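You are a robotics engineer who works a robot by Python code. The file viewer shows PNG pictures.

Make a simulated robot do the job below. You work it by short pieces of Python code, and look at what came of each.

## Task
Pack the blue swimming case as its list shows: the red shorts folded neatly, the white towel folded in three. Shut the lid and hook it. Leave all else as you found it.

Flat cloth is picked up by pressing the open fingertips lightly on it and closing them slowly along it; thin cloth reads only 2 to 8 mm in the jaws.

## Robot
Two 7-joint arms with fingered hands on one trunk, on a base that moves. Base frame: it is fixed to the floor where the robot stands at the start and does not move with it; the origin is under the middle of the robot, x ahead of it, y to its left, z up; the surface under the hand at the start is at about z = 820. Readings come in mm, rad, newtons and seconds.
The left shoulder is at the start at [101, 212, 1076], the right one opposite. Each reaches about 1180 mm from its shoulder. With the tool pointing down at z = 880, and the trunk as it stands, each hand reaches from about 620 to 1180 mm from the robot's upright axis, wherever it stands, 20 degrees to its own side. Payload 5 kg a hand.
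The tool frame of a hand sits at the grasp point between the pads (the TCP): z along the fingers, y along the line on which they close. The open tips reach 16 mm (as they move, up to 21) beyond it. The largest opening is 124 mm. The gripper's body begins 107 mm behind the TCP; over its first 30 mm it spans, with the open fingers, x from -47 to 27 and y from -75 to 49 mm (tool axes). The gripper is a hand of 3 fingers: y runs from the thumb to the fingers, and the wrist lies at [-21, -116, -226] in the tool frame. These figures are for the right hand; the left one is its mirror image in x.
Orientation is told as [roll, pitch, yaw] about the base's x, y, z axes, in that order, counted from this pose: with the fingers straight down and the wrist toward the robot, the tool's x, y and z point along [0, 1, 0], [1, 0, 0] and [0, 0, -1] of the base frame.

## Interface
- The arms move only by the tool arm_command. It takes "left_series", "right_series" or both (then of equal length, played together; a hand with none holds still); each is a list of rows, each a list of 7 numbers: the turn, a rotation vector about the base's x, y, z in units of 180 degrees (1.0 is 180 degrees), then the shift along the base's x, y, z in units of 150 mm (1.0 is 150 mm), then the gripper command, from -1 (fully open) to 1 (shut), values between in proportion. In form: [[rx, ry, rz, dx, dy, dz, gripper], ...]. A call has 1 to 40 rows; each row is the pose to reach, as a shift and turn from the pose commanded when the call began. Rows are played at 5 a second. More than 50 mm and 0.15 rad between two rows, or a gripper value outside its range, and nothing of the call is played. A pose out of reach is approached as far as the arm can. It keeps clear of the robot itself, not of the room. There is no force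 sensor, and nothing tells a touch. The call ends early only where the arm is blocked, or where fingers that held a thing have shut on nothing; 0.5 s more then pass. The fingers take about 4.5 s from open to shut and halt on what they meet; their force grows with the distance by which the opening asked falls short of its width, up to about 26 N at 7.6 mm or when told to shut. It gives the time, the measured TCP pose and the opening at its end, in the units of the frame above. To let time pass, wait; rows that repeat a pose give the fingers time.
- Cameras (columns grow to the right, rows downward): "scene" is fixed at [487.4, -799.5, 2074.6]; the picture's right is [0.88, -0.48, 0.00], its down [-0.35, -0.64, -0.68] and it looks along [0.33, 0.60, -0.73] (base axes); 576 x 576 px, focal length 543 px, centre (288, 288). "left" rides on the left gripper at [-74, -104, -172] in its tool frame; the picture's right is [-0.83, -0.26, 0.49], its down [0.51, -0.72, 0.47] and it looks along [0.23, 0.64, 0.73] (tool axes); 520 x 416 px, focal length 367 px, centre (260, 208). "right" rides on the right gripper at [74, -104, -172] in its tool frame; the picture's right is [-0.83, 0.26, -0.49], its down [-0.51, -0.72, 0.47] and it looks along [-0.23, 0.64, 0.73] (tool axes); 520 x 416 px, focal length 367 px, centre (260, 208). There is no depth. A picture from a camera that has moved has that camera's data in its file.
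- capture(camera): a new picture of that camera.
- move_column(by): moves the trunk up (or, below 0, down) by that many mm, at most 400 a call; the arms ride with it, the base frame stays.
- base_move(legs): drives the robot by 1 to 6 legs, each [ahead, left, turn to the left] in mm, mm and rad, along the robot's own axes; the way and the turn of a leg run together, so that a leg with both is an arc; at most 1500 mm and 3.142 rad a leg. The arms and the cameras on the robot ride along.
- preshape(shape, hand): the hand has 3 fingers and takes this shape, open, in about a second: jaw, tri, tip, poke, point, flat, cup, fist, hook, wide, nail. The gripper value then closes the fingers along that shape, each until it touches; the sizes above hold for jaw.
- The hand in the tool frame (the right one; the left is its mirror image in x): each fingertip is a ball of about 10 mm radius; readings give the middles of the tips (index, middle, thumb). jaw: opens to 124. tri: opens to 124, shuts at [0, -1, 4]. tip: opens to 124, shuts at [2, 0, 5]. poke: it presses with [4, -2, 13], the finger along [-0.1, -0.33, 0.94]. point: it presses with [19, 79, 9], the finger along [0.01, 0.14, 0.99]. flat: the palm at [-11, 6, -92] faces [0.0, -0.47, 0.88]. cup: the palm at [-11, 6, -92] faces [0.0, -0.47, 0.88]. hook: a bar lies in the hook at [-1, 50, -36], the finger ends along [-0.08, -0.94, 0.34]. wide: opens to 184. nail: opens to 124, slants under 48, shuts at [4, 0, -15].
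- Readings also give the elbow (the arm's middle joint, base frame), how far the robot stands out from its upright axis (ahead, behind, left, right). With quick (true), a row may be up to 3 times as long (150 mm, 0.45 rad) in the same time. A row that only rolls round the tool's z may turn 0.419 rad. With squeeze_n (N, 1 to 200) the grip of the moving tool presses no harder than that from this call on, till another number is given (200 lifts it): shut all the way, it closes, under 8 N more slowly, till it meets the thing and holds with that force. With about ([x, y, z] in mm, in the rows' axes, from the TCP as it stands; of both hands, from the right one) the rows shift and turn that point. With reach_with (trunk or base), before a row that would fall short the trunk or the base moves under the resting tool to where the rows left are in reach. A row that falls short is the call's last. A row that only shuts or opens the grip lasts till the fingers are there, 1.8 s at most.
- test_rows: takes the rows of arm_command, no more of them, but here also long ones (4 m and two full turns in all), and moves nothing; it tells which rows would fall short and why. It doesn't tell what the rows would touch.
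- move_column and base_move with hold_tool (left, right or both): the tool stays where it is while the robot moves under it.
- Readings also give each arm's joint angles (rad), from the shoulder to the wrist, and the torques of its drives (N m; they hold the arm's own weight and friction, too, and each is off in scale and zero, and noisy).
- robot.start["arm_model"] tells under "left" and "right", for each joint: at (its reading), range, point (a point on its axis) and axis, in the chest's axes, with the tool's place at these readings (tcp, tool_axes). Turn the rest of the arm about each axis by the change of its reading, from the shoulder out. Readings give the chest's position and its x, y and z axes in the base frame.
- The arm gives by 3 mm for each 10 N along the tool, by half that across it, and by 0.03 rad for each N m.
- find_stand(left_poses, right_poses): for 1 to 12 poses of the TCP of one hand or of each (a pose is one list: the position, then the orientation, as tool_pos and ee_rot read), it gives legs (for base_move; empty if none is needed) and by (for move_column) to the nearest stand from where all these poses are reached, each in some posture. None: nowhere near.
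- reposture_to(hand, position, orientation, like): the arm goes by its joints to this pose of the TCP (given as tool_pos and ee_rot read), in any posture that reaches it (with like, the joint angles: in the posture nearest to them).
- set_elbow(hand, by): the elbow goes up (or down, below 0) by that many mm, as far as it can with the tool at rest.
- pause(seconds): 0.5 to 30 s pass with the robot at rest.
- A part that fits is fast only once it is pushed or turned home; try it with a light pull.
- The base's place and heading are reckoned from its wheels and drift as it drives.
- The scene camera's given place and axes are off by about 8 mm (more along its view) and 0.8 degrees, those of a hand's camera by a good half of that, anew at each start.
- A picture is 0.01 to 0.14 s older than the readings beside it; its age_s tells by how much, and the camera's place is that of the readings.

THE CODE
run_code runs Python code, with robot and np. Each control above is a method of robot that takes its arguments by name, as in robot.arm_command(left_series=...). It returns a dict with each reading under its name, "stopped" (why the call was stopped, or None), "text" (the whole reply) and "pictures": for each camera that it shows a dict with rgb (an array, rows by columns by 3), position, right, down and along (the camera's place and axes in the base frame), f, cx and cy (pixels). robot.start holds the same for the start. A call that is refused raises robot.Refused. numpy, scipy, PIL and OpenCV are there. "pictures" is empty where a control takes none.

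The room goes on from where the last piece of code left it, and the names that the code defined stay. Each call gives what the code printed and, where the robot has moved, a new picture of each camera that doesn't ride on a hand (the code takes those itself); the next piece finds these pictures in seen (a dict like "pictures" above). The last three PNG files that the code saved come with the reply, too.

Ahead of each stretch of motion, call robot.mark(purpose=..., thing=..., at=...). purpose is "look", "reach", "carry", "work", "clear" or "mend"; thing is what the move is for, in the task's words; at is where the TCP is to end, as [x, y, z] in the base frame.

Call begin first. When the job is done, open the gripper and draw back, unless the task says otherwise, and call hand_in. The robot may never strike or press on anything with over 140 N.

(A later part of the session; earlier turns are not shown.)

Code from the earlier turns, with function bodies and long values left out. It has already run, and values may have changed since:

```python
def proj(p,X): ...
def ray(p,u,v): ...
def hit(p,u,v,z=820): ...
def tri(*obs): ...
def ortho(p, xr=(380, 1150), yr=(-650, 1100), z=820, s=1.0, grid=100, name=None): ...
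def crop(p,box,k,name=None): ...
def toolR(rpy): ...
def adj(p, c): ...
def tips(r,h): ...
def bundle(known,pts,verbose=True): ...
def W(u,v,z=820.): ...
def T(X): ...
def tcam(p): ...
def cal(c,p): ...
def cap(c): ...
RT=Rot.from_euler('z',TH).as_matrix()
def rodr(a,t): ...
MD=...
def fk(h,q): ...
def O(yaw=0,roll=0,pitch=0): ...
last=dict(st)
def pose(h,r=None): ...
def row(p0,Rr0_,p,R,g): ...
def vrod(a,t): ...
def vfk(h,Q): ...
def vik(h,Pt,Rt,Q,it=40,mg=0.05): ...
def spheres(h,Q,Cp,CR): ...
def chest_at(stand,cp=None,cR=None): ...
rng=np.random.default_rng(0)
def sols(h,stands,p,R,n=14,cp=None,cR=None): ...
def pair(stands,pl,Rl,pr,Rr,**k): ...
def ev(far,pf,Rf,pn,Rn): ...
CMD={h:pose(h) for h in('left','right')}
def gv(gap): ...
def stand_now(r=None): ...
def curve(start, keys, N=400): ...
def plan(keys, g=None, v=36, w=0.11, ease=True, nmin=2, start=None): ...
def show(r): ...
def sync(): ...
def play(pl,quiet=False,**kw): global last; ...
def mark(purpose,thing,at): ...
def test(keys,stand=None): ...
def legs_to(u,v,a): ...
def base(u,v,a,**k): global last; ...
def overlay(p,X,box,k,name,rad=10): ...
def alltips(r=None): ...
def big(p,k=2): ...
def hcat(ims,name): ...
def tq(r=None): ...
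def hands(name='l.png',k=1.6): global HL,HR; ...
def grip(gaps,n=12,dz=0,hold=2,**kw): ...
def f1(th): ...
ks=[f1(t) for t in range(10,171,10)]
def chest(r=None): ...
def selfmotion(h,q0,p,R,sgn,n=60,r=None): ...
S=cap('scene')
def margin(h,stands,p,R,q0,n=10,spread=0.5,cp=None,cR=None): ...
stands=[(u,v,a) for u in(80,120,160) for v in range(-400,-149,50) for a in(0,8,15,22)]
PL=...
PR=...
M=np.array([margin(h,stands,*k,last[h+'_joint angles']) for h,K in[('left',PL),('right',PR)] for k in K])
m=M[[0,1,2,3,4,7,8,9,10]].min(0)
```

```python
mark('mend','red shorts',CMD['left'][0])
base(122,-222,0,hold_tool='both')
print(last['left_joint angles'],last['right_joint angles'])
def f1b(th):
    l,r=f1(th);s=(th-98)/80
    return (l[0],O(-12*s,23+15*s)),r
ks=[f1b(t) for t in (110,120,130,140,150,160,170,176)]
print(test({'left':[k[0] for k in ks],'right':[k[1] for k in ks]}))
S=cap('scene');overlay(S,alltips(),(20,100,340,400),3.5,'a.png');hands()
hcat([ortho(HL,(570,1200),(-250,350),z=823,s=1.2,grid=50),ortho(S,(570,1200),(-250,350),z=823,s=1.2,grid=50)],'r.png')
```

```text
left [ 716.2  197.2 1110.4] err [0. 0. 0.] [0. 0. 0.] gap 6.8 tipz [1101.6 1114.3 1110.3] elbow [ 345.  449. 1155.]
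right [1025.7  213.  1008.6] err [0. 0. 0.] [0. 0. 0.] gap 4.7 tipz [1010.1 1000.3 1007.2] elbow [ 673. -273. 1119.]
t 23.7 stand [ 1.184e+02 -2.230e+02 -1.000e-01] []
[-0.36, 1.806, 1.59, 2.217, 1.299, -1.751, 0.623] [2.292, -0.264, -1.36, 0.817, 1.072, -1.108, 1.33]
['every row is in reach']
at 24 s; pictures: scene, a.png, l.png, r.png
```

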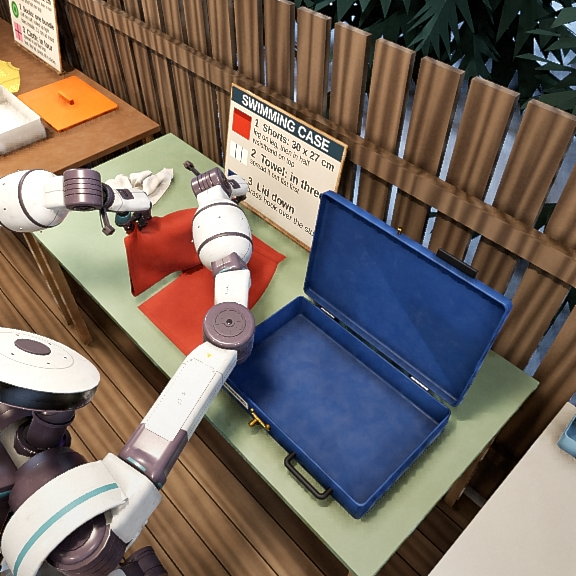

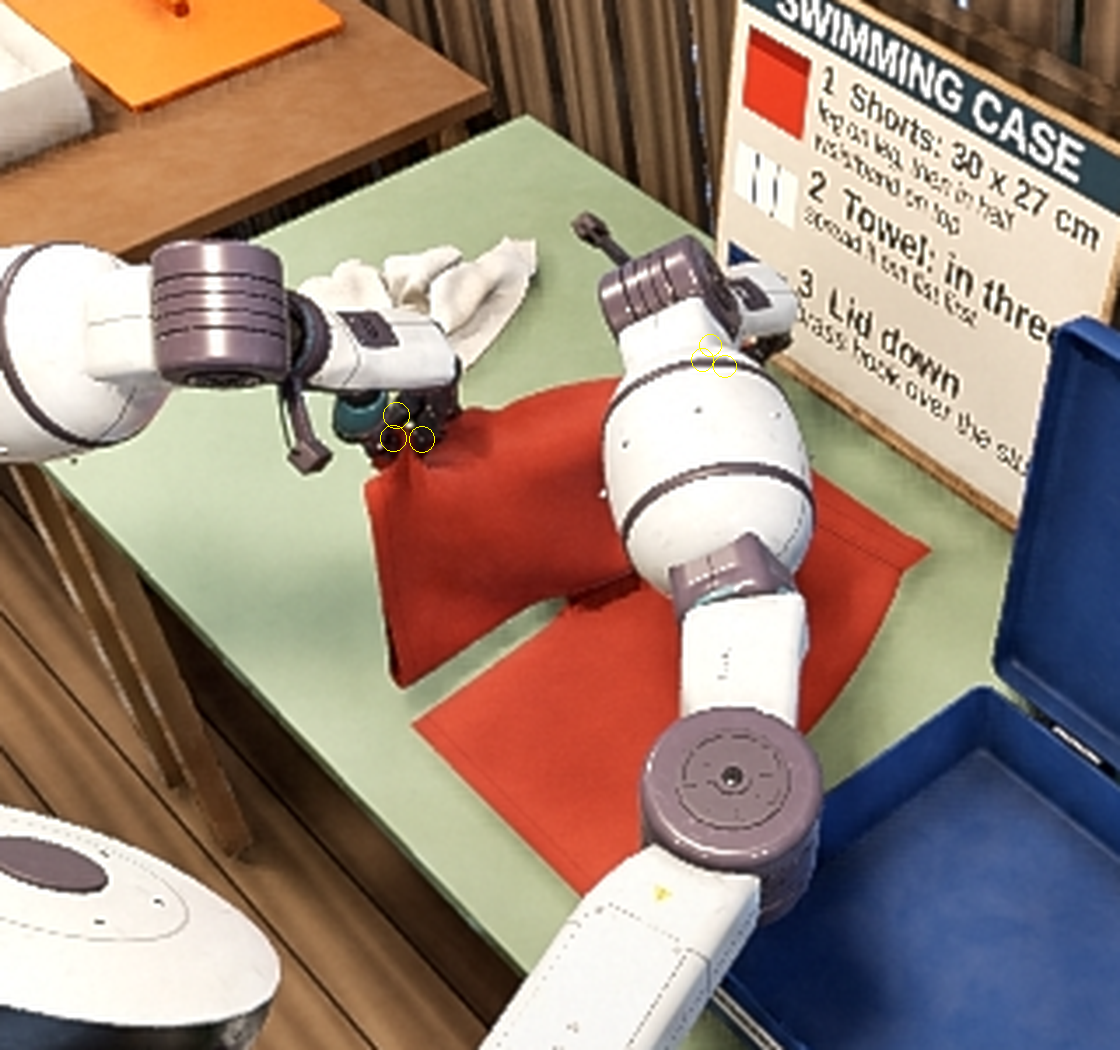

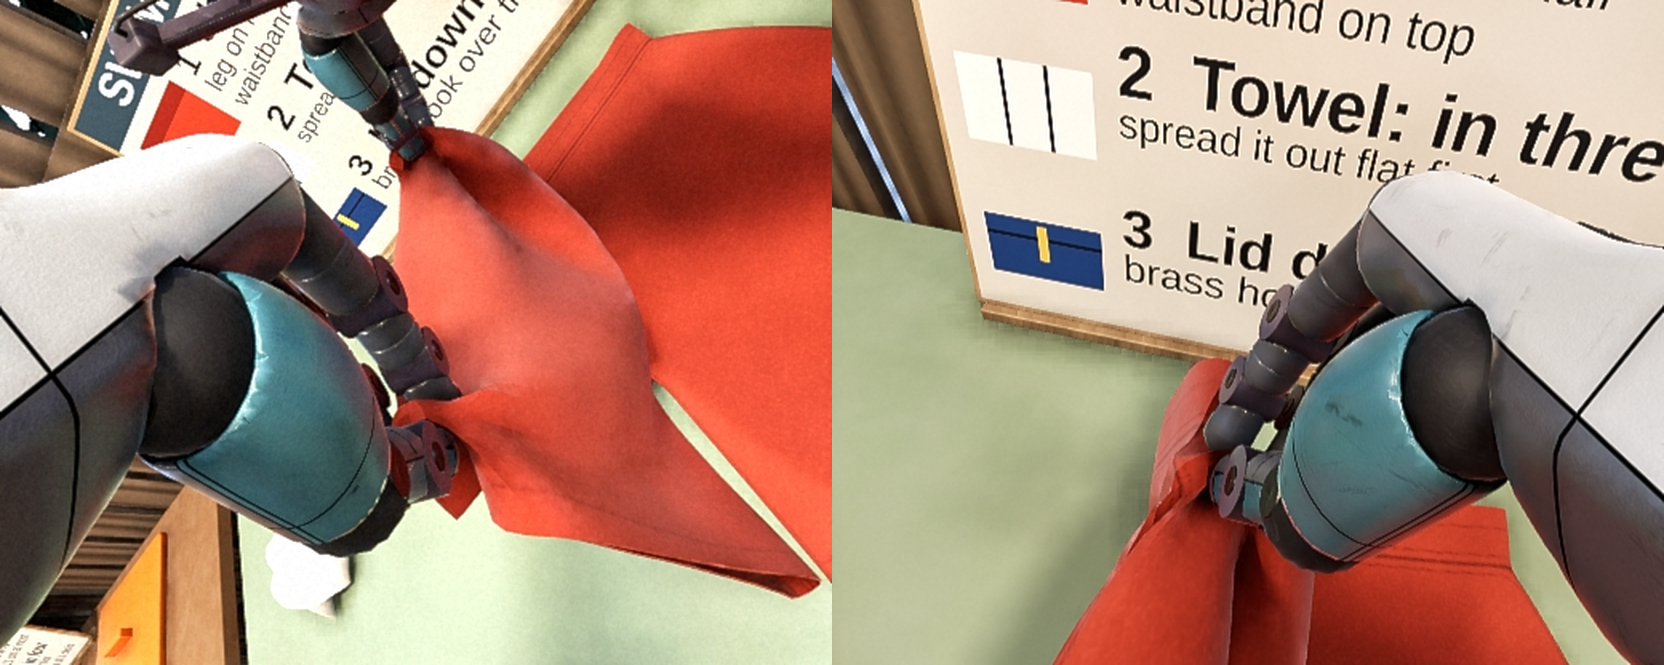

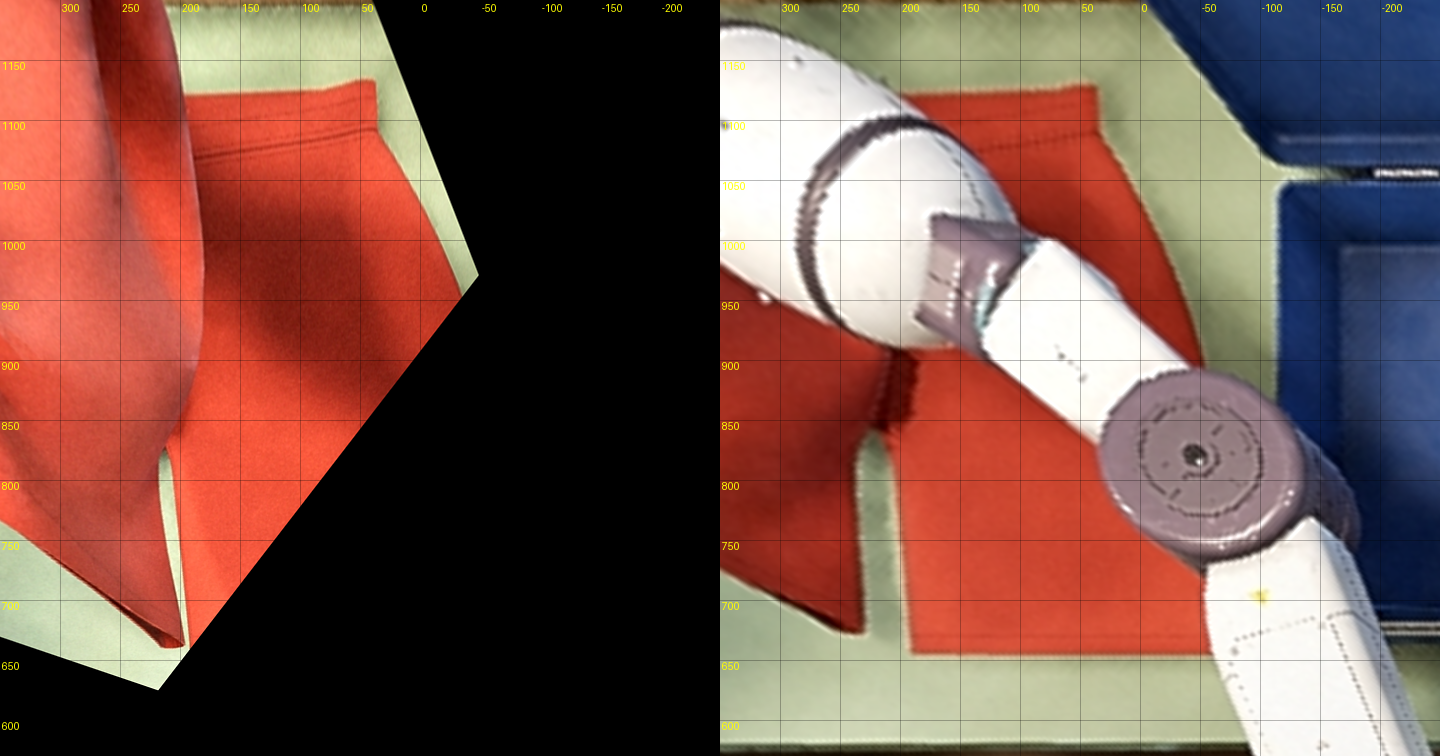

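```python
def f1c(th):
    l,r=f1b(th);return (np.array(l[0])+[0,-4,0],l[1]),(np.array(r[0])+[0,-7,0],r[1])
ks=[f1c(t) for t in (110,120,130,140,150,160,168)]
print(ks[-1][0][0],ks[-1][1][0])
mark('work','red shorts',ks[-1][0][0])
play(plan({'left':[k[0] for k in ks],'right':[k[1] for k in ks]},v=26))
S=cap('scene');overlay(S,alltips(),(90,170,350,400),4.5,'a.png');hands()
hcat([ortho(HL,(570,1200),(-200,300),z=823,s=1.1,grid=50),ortho(HR,(570,1200),(-200,300),z=823,s=1.1,grid=50),ortho(S,(570,1200),(-200,300),z=823,s=1.1,grid=50)],'r.png')
```

```text
[716.         -52.81577101 903.61864657] [1025.           50.95528427  883.86249739]
left [716.1 -52.8 903.9] err [0.1 0.1 0.3] [-0.2  0.1  0. ] gap 6.2 tipz [891.9 909.  903.8] elbow [ 575.  273. 1237.]
right [1025.    51.7  883.9] err [0.  0.7 0. ] [-0.1 -0.2 -0.1] gap 4.7 tipz [888.8 872.4 882.5] elbow [ 690. -516. 1002.]
t 28.4 stand [ 1.185e+02 -2.232e+02 -1.000e-01] [("left joints allow a turn about the tool's z of", [2.618, -0.349]), ("right joints allow a turn about the tool's z of", [1.92, -0.524])]
at 28 s; pictures: scene, a.png, l.png, r.png
```

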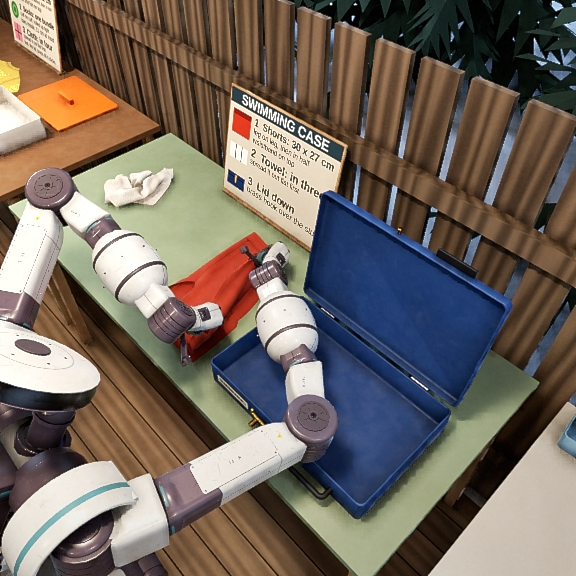

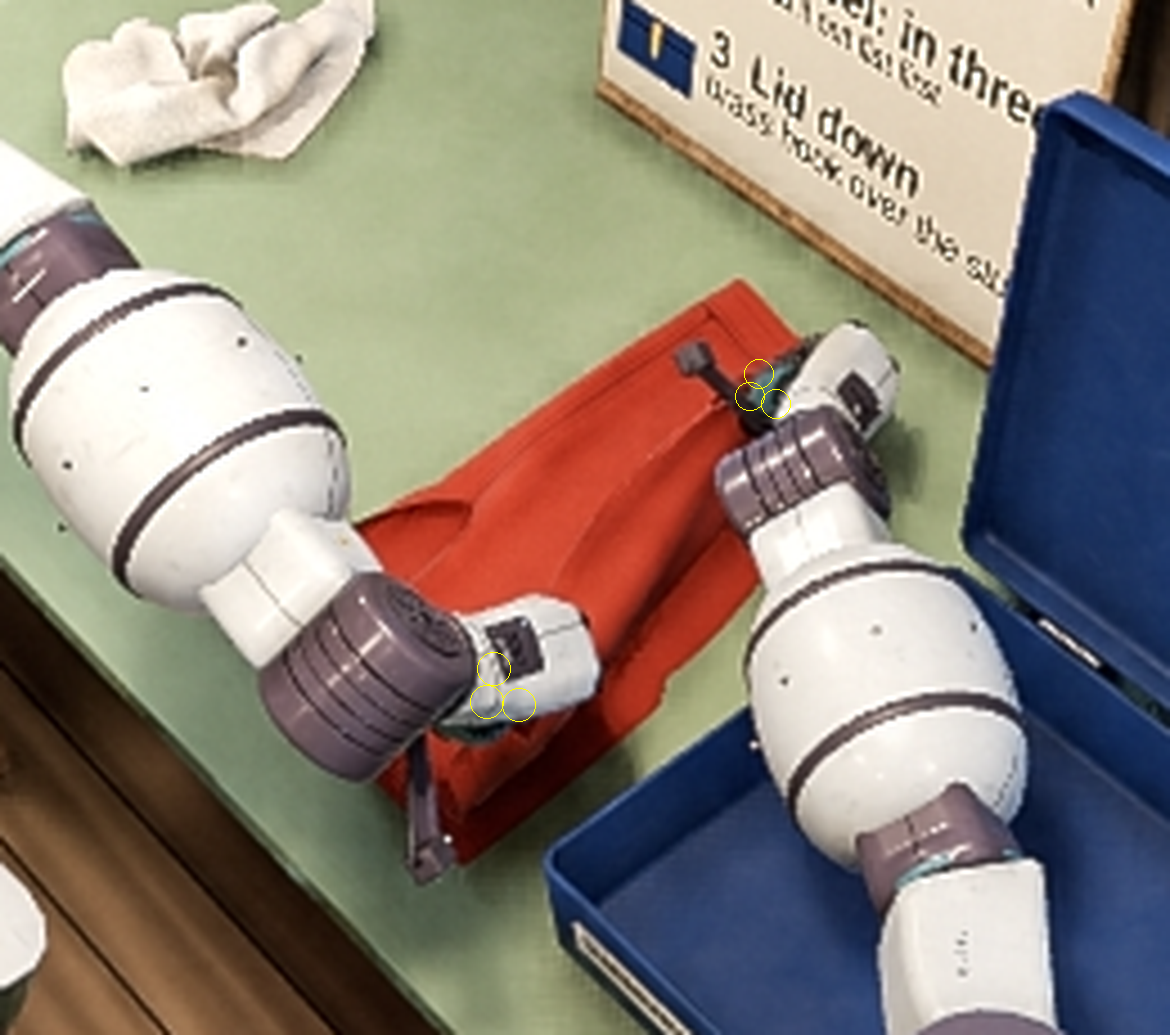

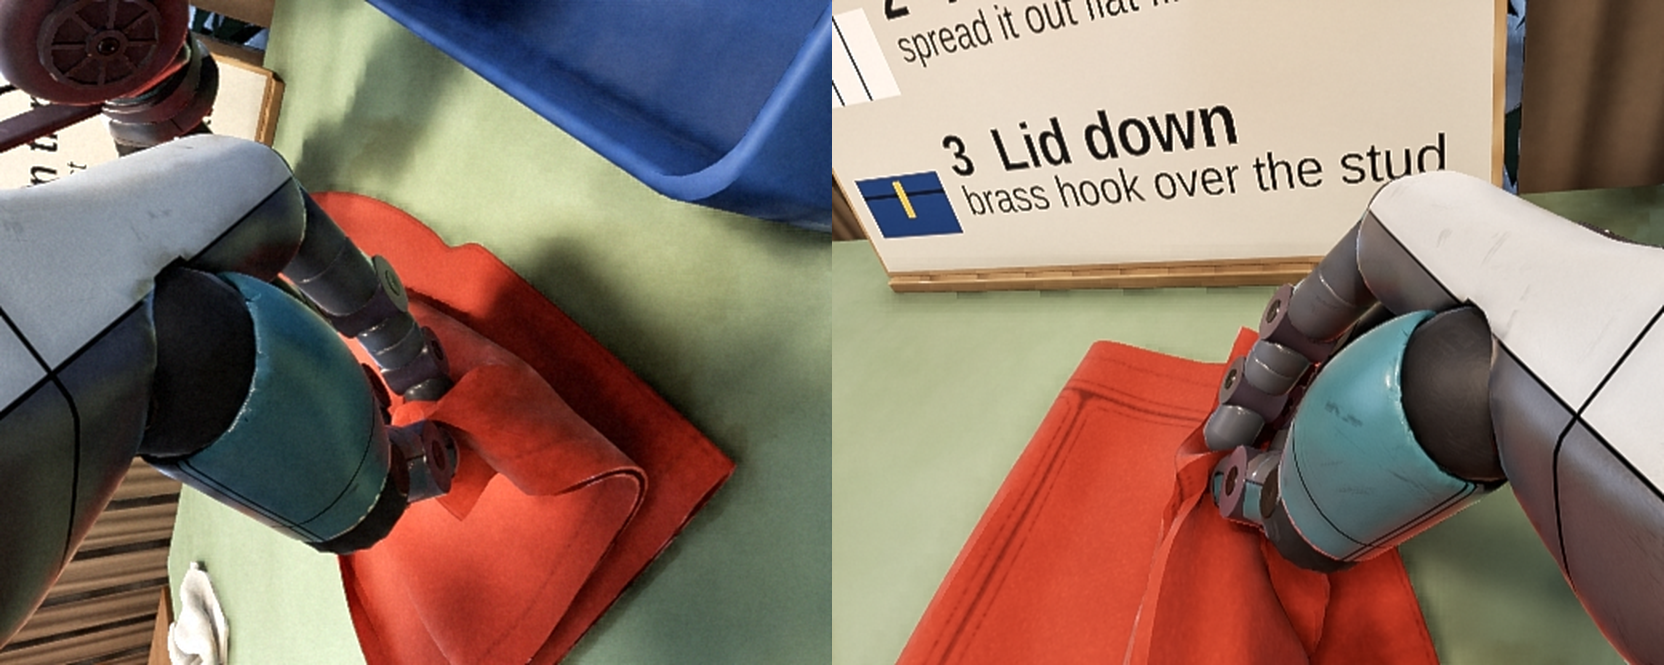

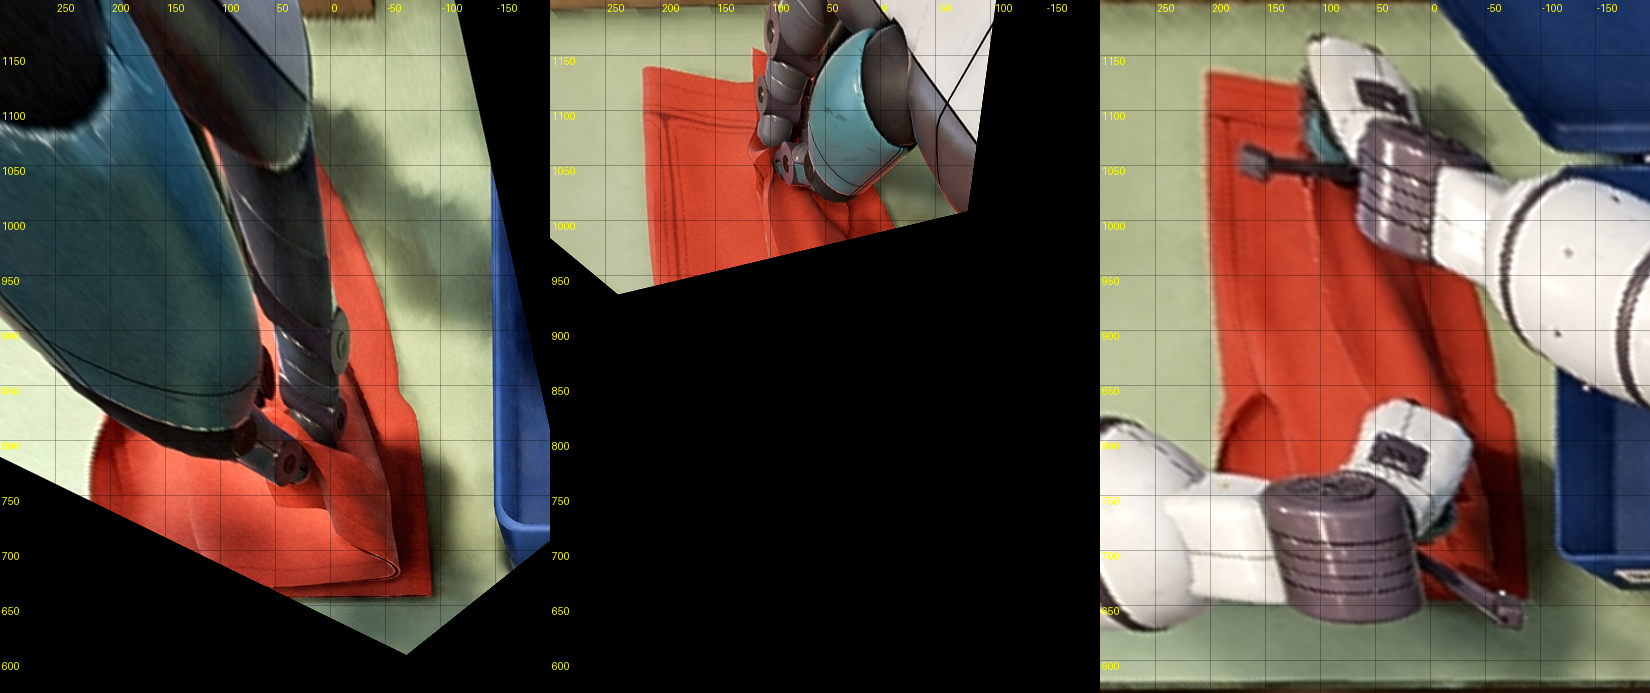

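```python
def go(keys,g=None,check=True,kw={},**k):
    pl=plan(keys,g,**k)
    if check:
        n=len(next(iter(pl.values())));idx=sorted(set(np.linspace(0,n-1,min(n,40)).round().astype(int)))
        t=test({h:[pl[h][i] for i in idx] for h in pl})
        if t!=['every row is in reach']: print(t);raise RuntimeError('not in reach; nothing moved')
    return play(pl,**kw)
mark('mend','red shorts',(716,250,1075))
go({'left':[([716,20,1000],O(-8,33)),([716,140,1075],O(-3,26)),([716,250,1075],O(0,20))],'right':[([1025,100,945],O(2,42)),([1025,178,990],O(0,36)),([1025,252,988],O(0,32))]},v=30)
def look(box=(20,100,340,400),k=3.5,xr=(570,1200),yr=(-200,350),z=823,s=1.0):
    global S
    S=cap('scene');crop(S,box,k,'a.png');hands()
    hcat([ortho(q,xr,yr,z=z,s=s,grid=50) for q in(HL,HR,S)],'r.png')
look()
```

```text
left [ 716.6  250.4 1075.1] err [0.6 0.4 0.1] [ 0.1 -0.  -0.2] gap 6.2 tipz [1066.7 1077.3 1075.1] elbow [ 290.  464. 1131.]
right [1024.7  252.4  988.5] err [-0.3  0.4  0.5] [ 0.  -0.4 -0. ] gap 4.7 tipz [991.4 979.3 987.1] elbow [ 666. -253. 1120.]
t 31.8 stand [ 1.185e+02 -2.232e+02 -1.000e-01] [("left joints allow a turn about the tool's z of", [3.491, -2.269]), ("right joints allow a turn about the tool's z of", [0.175, -1.222])]
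at 33 s; pictures: scene, a.png, l.png, r.png
```

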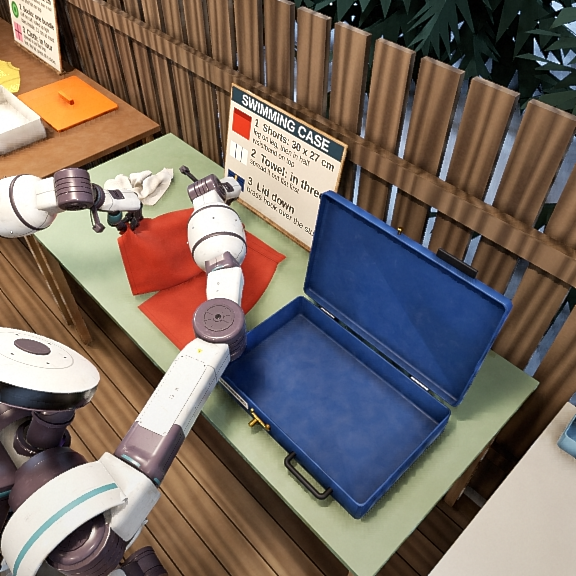

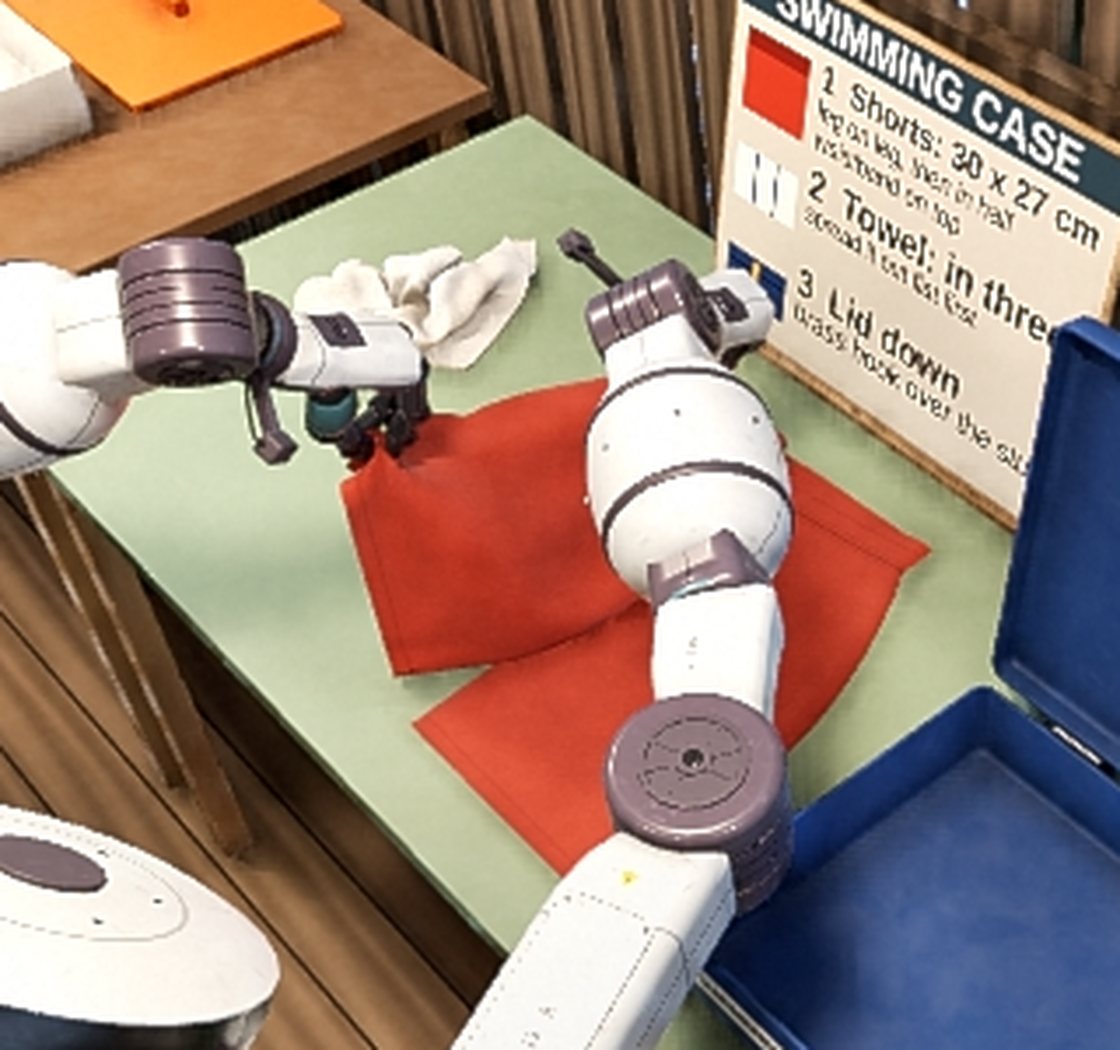

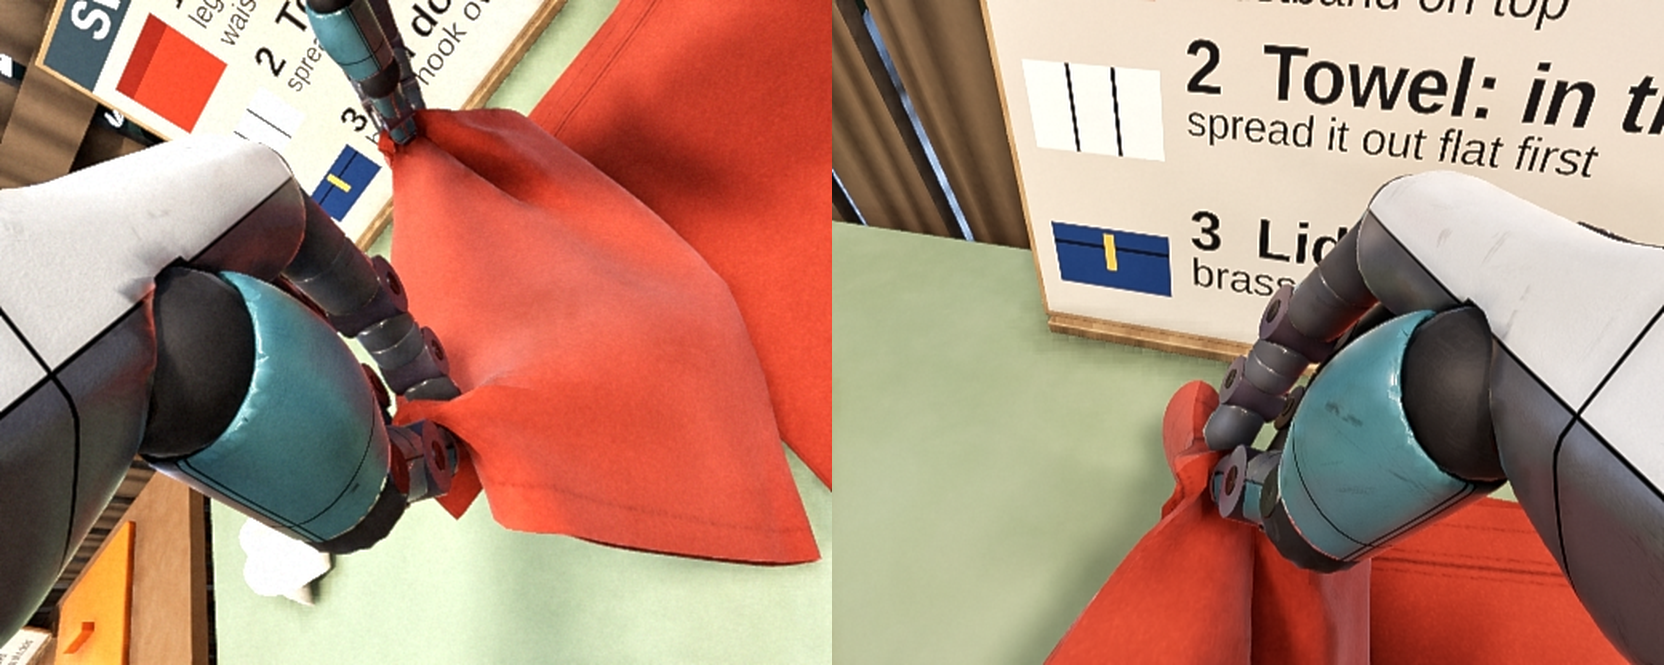

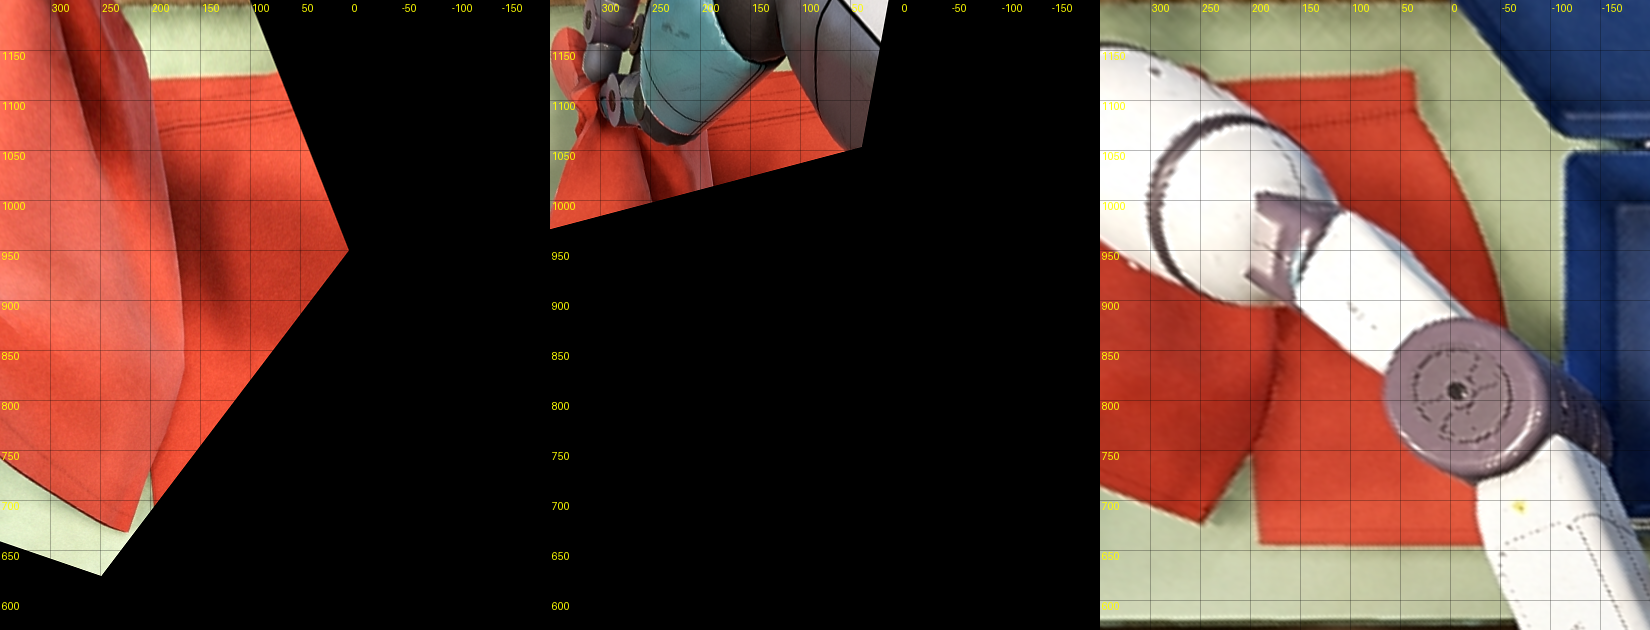

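```python
mark('mend','red shorts',(716,315,1060))
go({'left':[([716,325,1103],O(0,20)),([716,335,1080],O(0,20)),([716,315,1060],O(0,20))],'right':[([1025,288,1026],O(3,47)),([1025,298,1005],O(4,49)),([1025,288,985],O(4,47))]},v=22)
look()
```

```text
left [ 716.3  315.2 1059.5] err [ 0.3  0.2 -0.5] [ 0.3 -0.  -0.1] gap 6.2 tipz [1051.  1061.8 1059.4] elbow [ 257.  469. 1096.]
right [1024.6  289.1  985. ] err [-0.4  1.1  0. ] [ 0.3 -0.  -0.2] gap 4.7 tipz [990.6 973.4 983.6] elbow [ 675. -270. 1085.]
t 35.4 stand [ 1.185e+02 -2.232e+02 -1.000e-01] [("left joints allow a turn about the tool's z of", [3.491, -0.873]), ("right joints allow a turn about the tool's z of", [0.349, -0.524])]
at 36 s; pictures: scene, a.png, l.png, r.png
```

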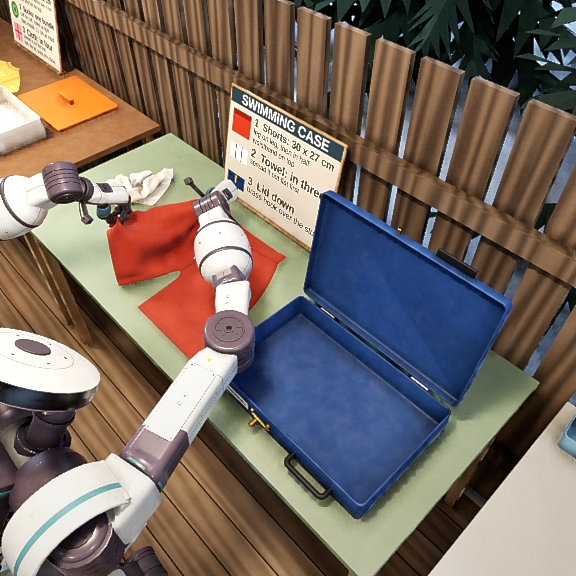

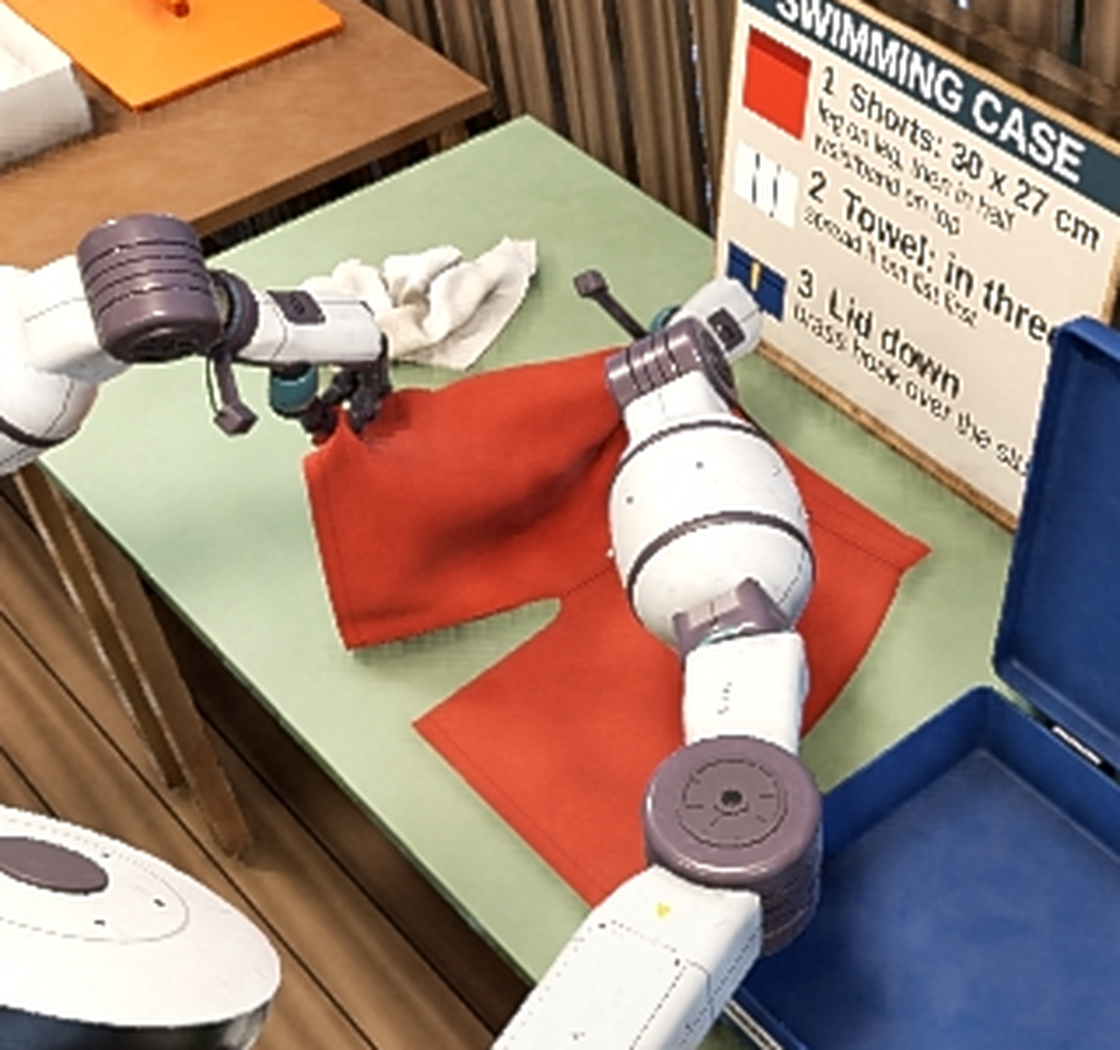

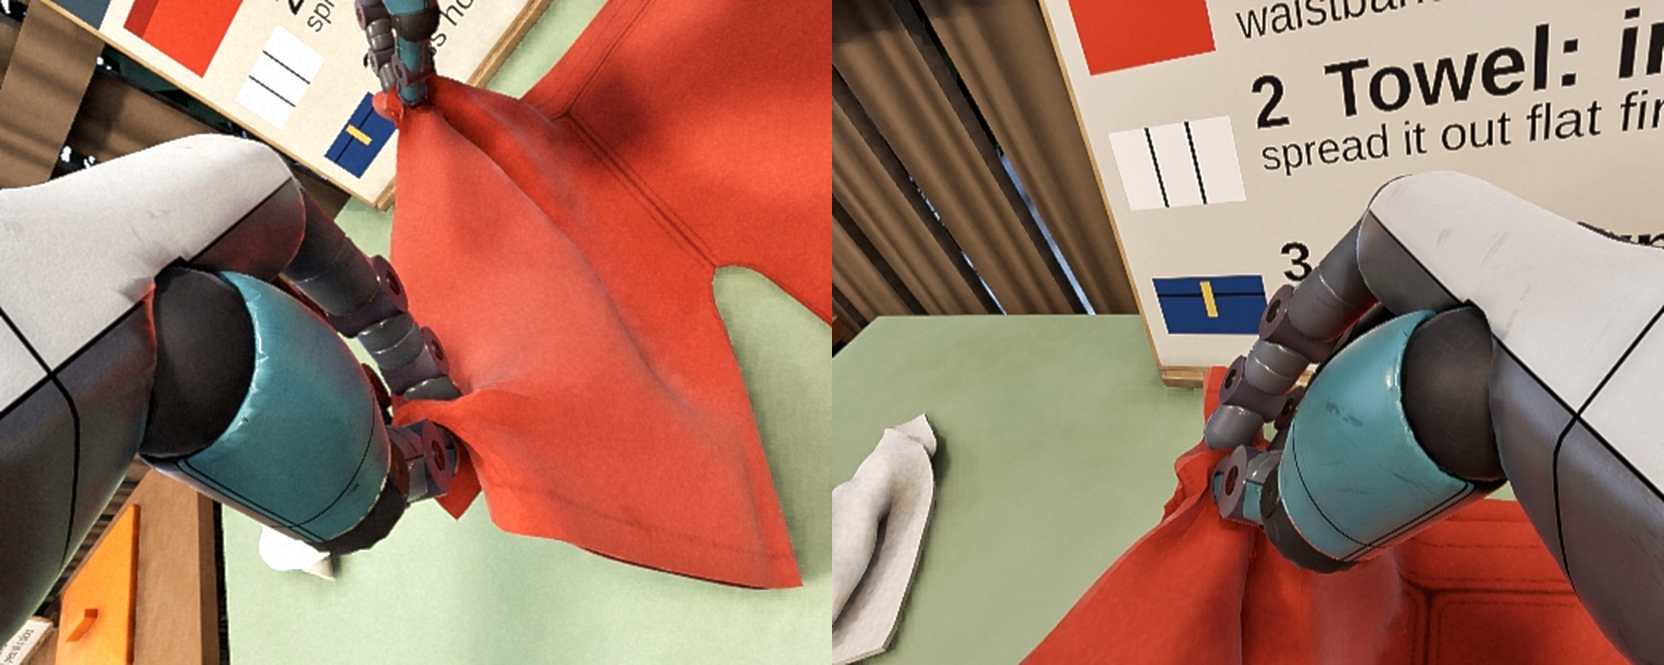

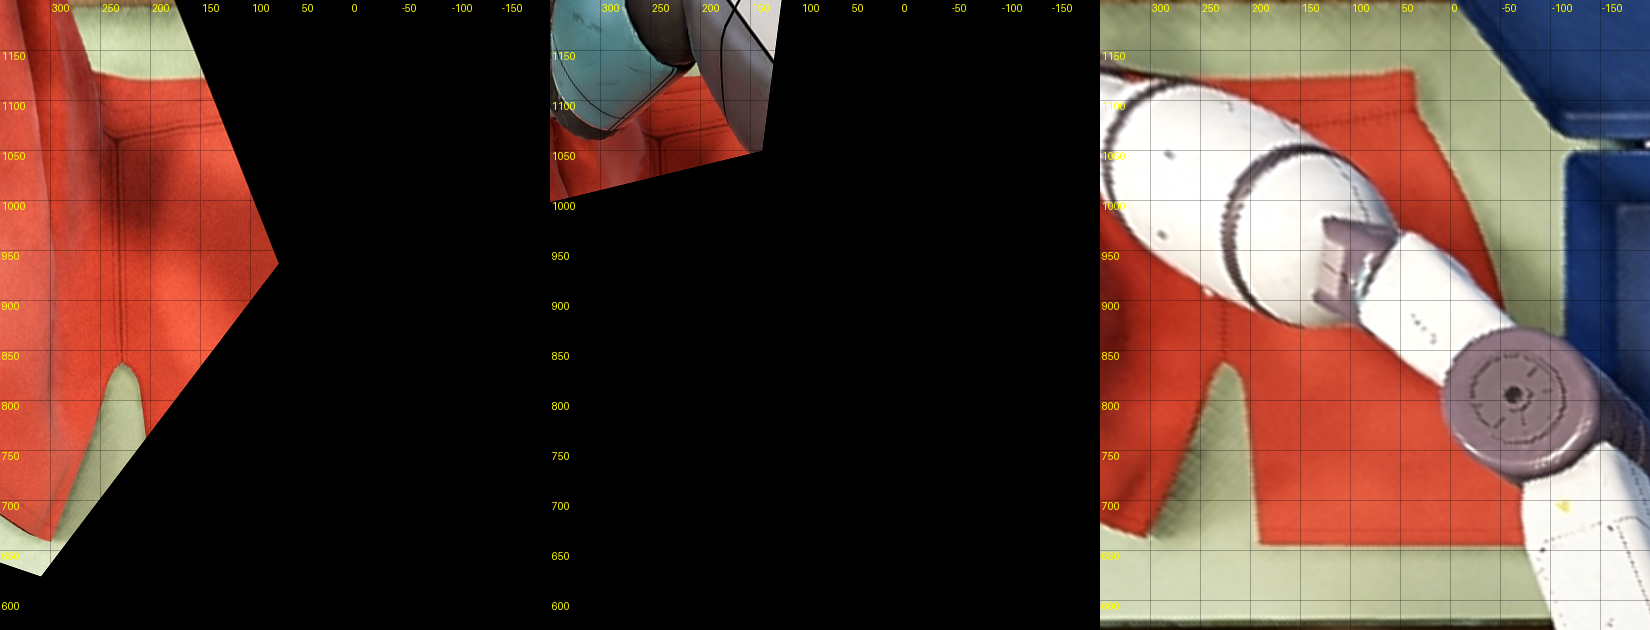

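```python
mark('work','red shorts',(716,-38,868))
go({'left':[([716,255,1090],O(0,21)),([716,212,1094],O(0,23)),([716,170,1052],O(-2,26)),([716,105,985],O(-5,30)),([716,30,910],O(-9,35)),([716,-38,868],O(-12,40))],
    'right':[([1025,260,996],O(4,47)),([1025,236,992],O(4,47)),([1025,208,966],O(4,48)),([1025,165,922],O(4,50)),([1025,115,880],O(4,52)),([1025,68,862],O(4,55))]},v=22)
look(box=(90,170,350,400),k=4.5)
```

```text
left [716.5 -37.8 868. ] err [0.5 0.2 0. ] [-0.2  0.  -0. ] gap 6.2 tipz [855.2 873.7 867.8] elbow [ 587.  272. 1211.]
right [1024.1   69.2  862.4] err [-0.9  1.2  0.4] [-0.2 -0.1  0.1] gap 4.7 tipz [869.  849.8 861.2] elbow [ 687. -515.  983.]
t 41.3 stand [ 1.184e+02 -2.230e+02 -1.000e-01] [("left joints allow a turn about the tool's z of", [2.443, -0.349]), ("right joints allow a turn about the tool's z of", [2.094, -1.92])]
at 41 s; pictures: scene, a.png, l.png, r.png
```

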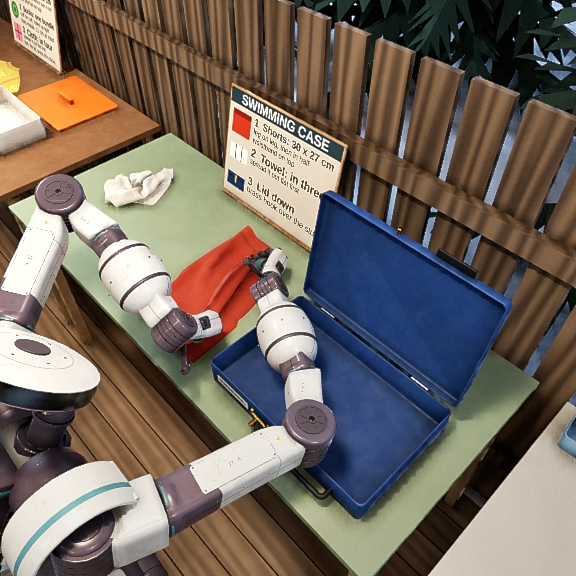

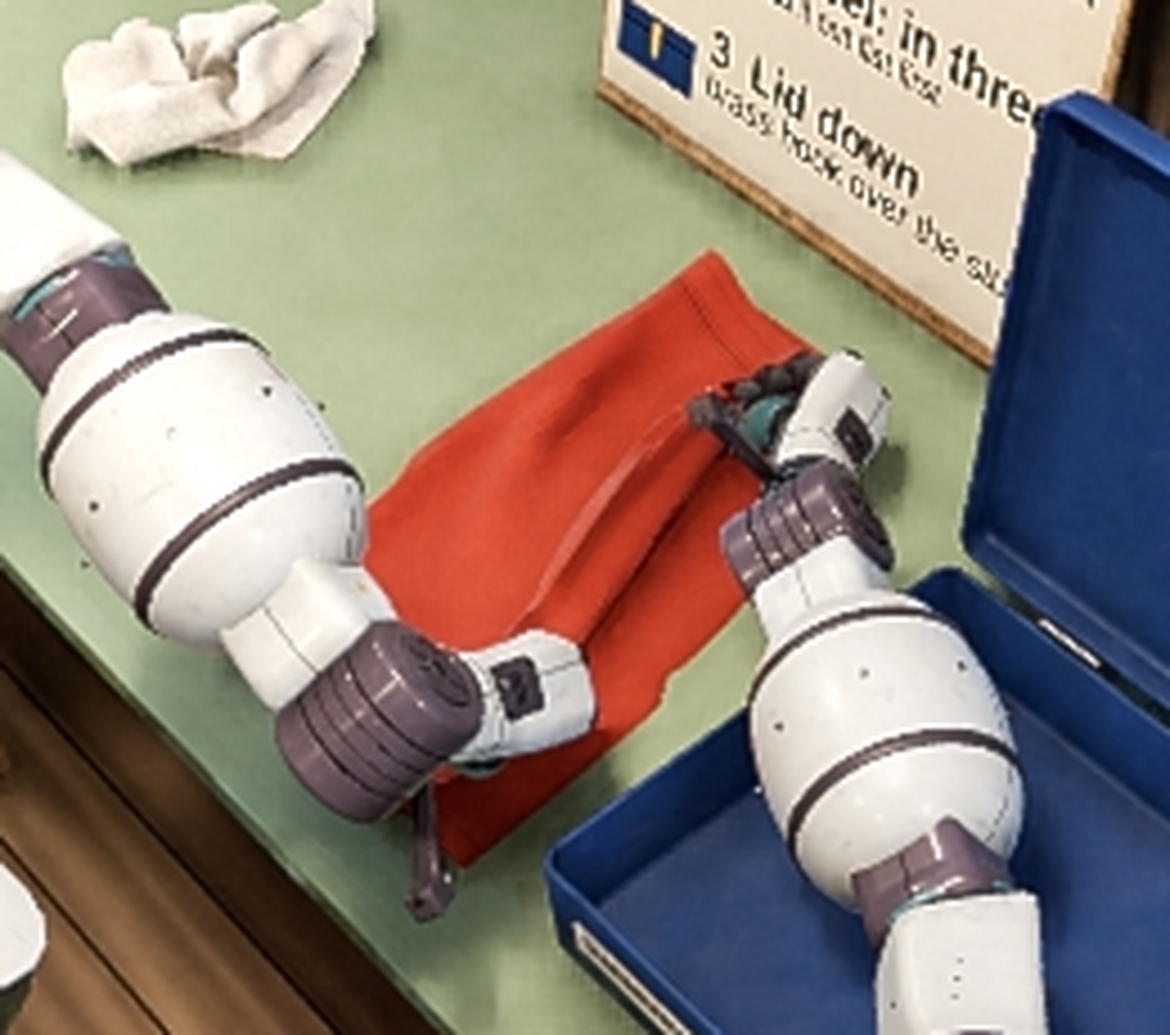

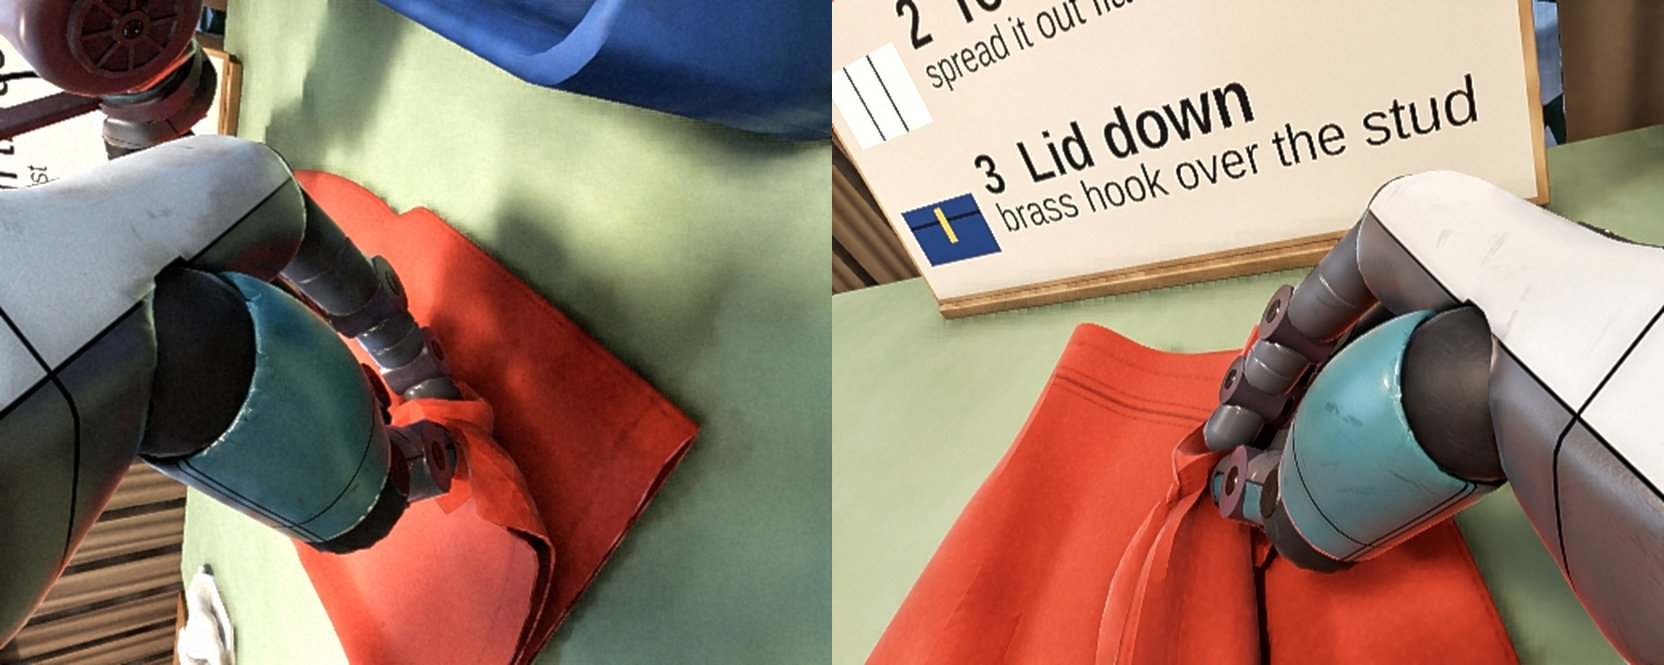

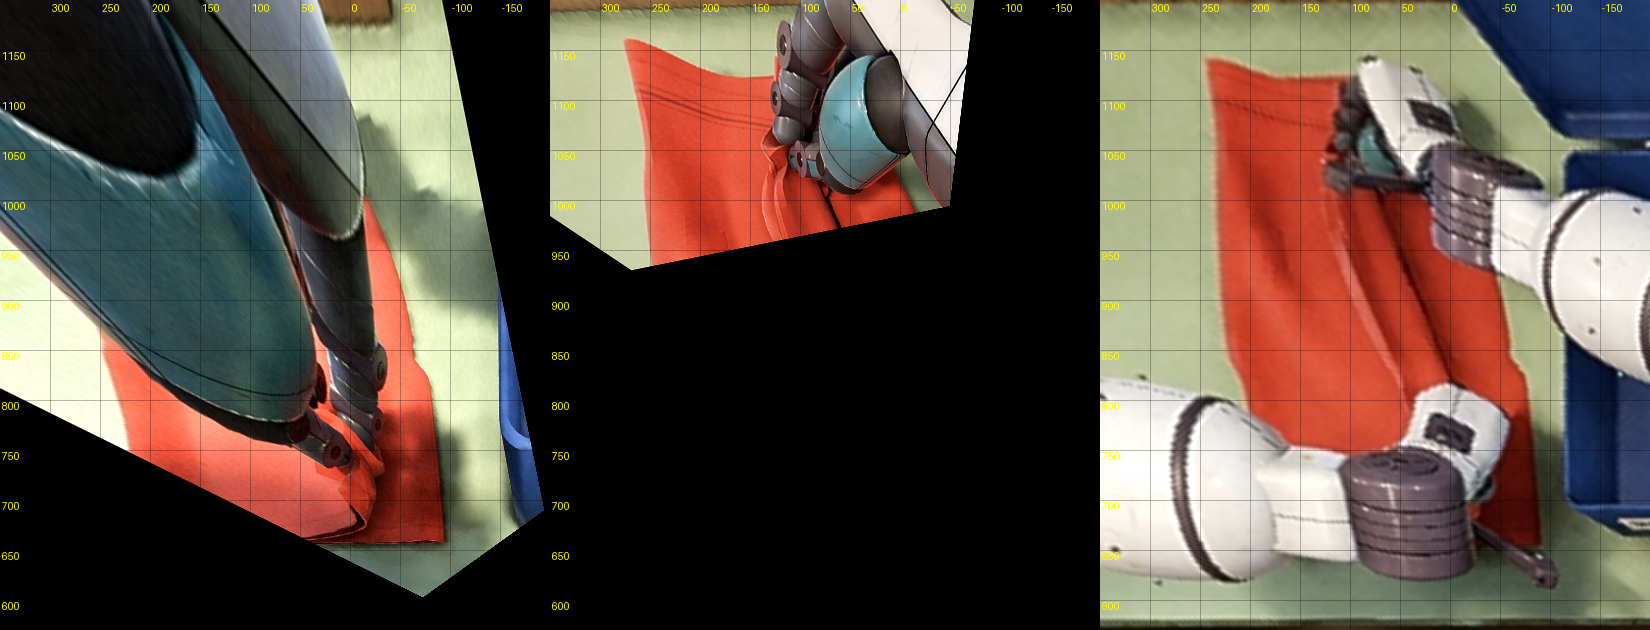

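```python
mark('work','red shorts',(708,-62,882))
go({'left':[([708,-62,882],O(-14,46))],'right':[([1033,44,882],O(4,60))]},v=10,w=0.04)
look(box=(90,170,350,400),k=4.5)
```

```text
left [708.4 -61.7 882. ] err [0.4 0.3 0. ] [-0.1 -0.4  0.2] gap 5.3 tipz [869.  888.7 882.8] elbow [ 614.  228. 1220.]
right [1031.7   44.7  882.2] err [-1.3  0.7  0.2] [-0.2 -0.2 -0. ] gap 4.7 tipz [888.3 867.6 879.8] elbow [ 680. -539.  976.]
t 43.0 stand [ 1.185e+02 -2.232e+02 -1.000e-01] [("left joints allow a turn about the tool's z of", [2.094, 0.0]), ("right joints allow a turn about the tool's z of", [2.094, -1.92])]
at 43 s; pictures: scene, a.png, l.png, r.png
```

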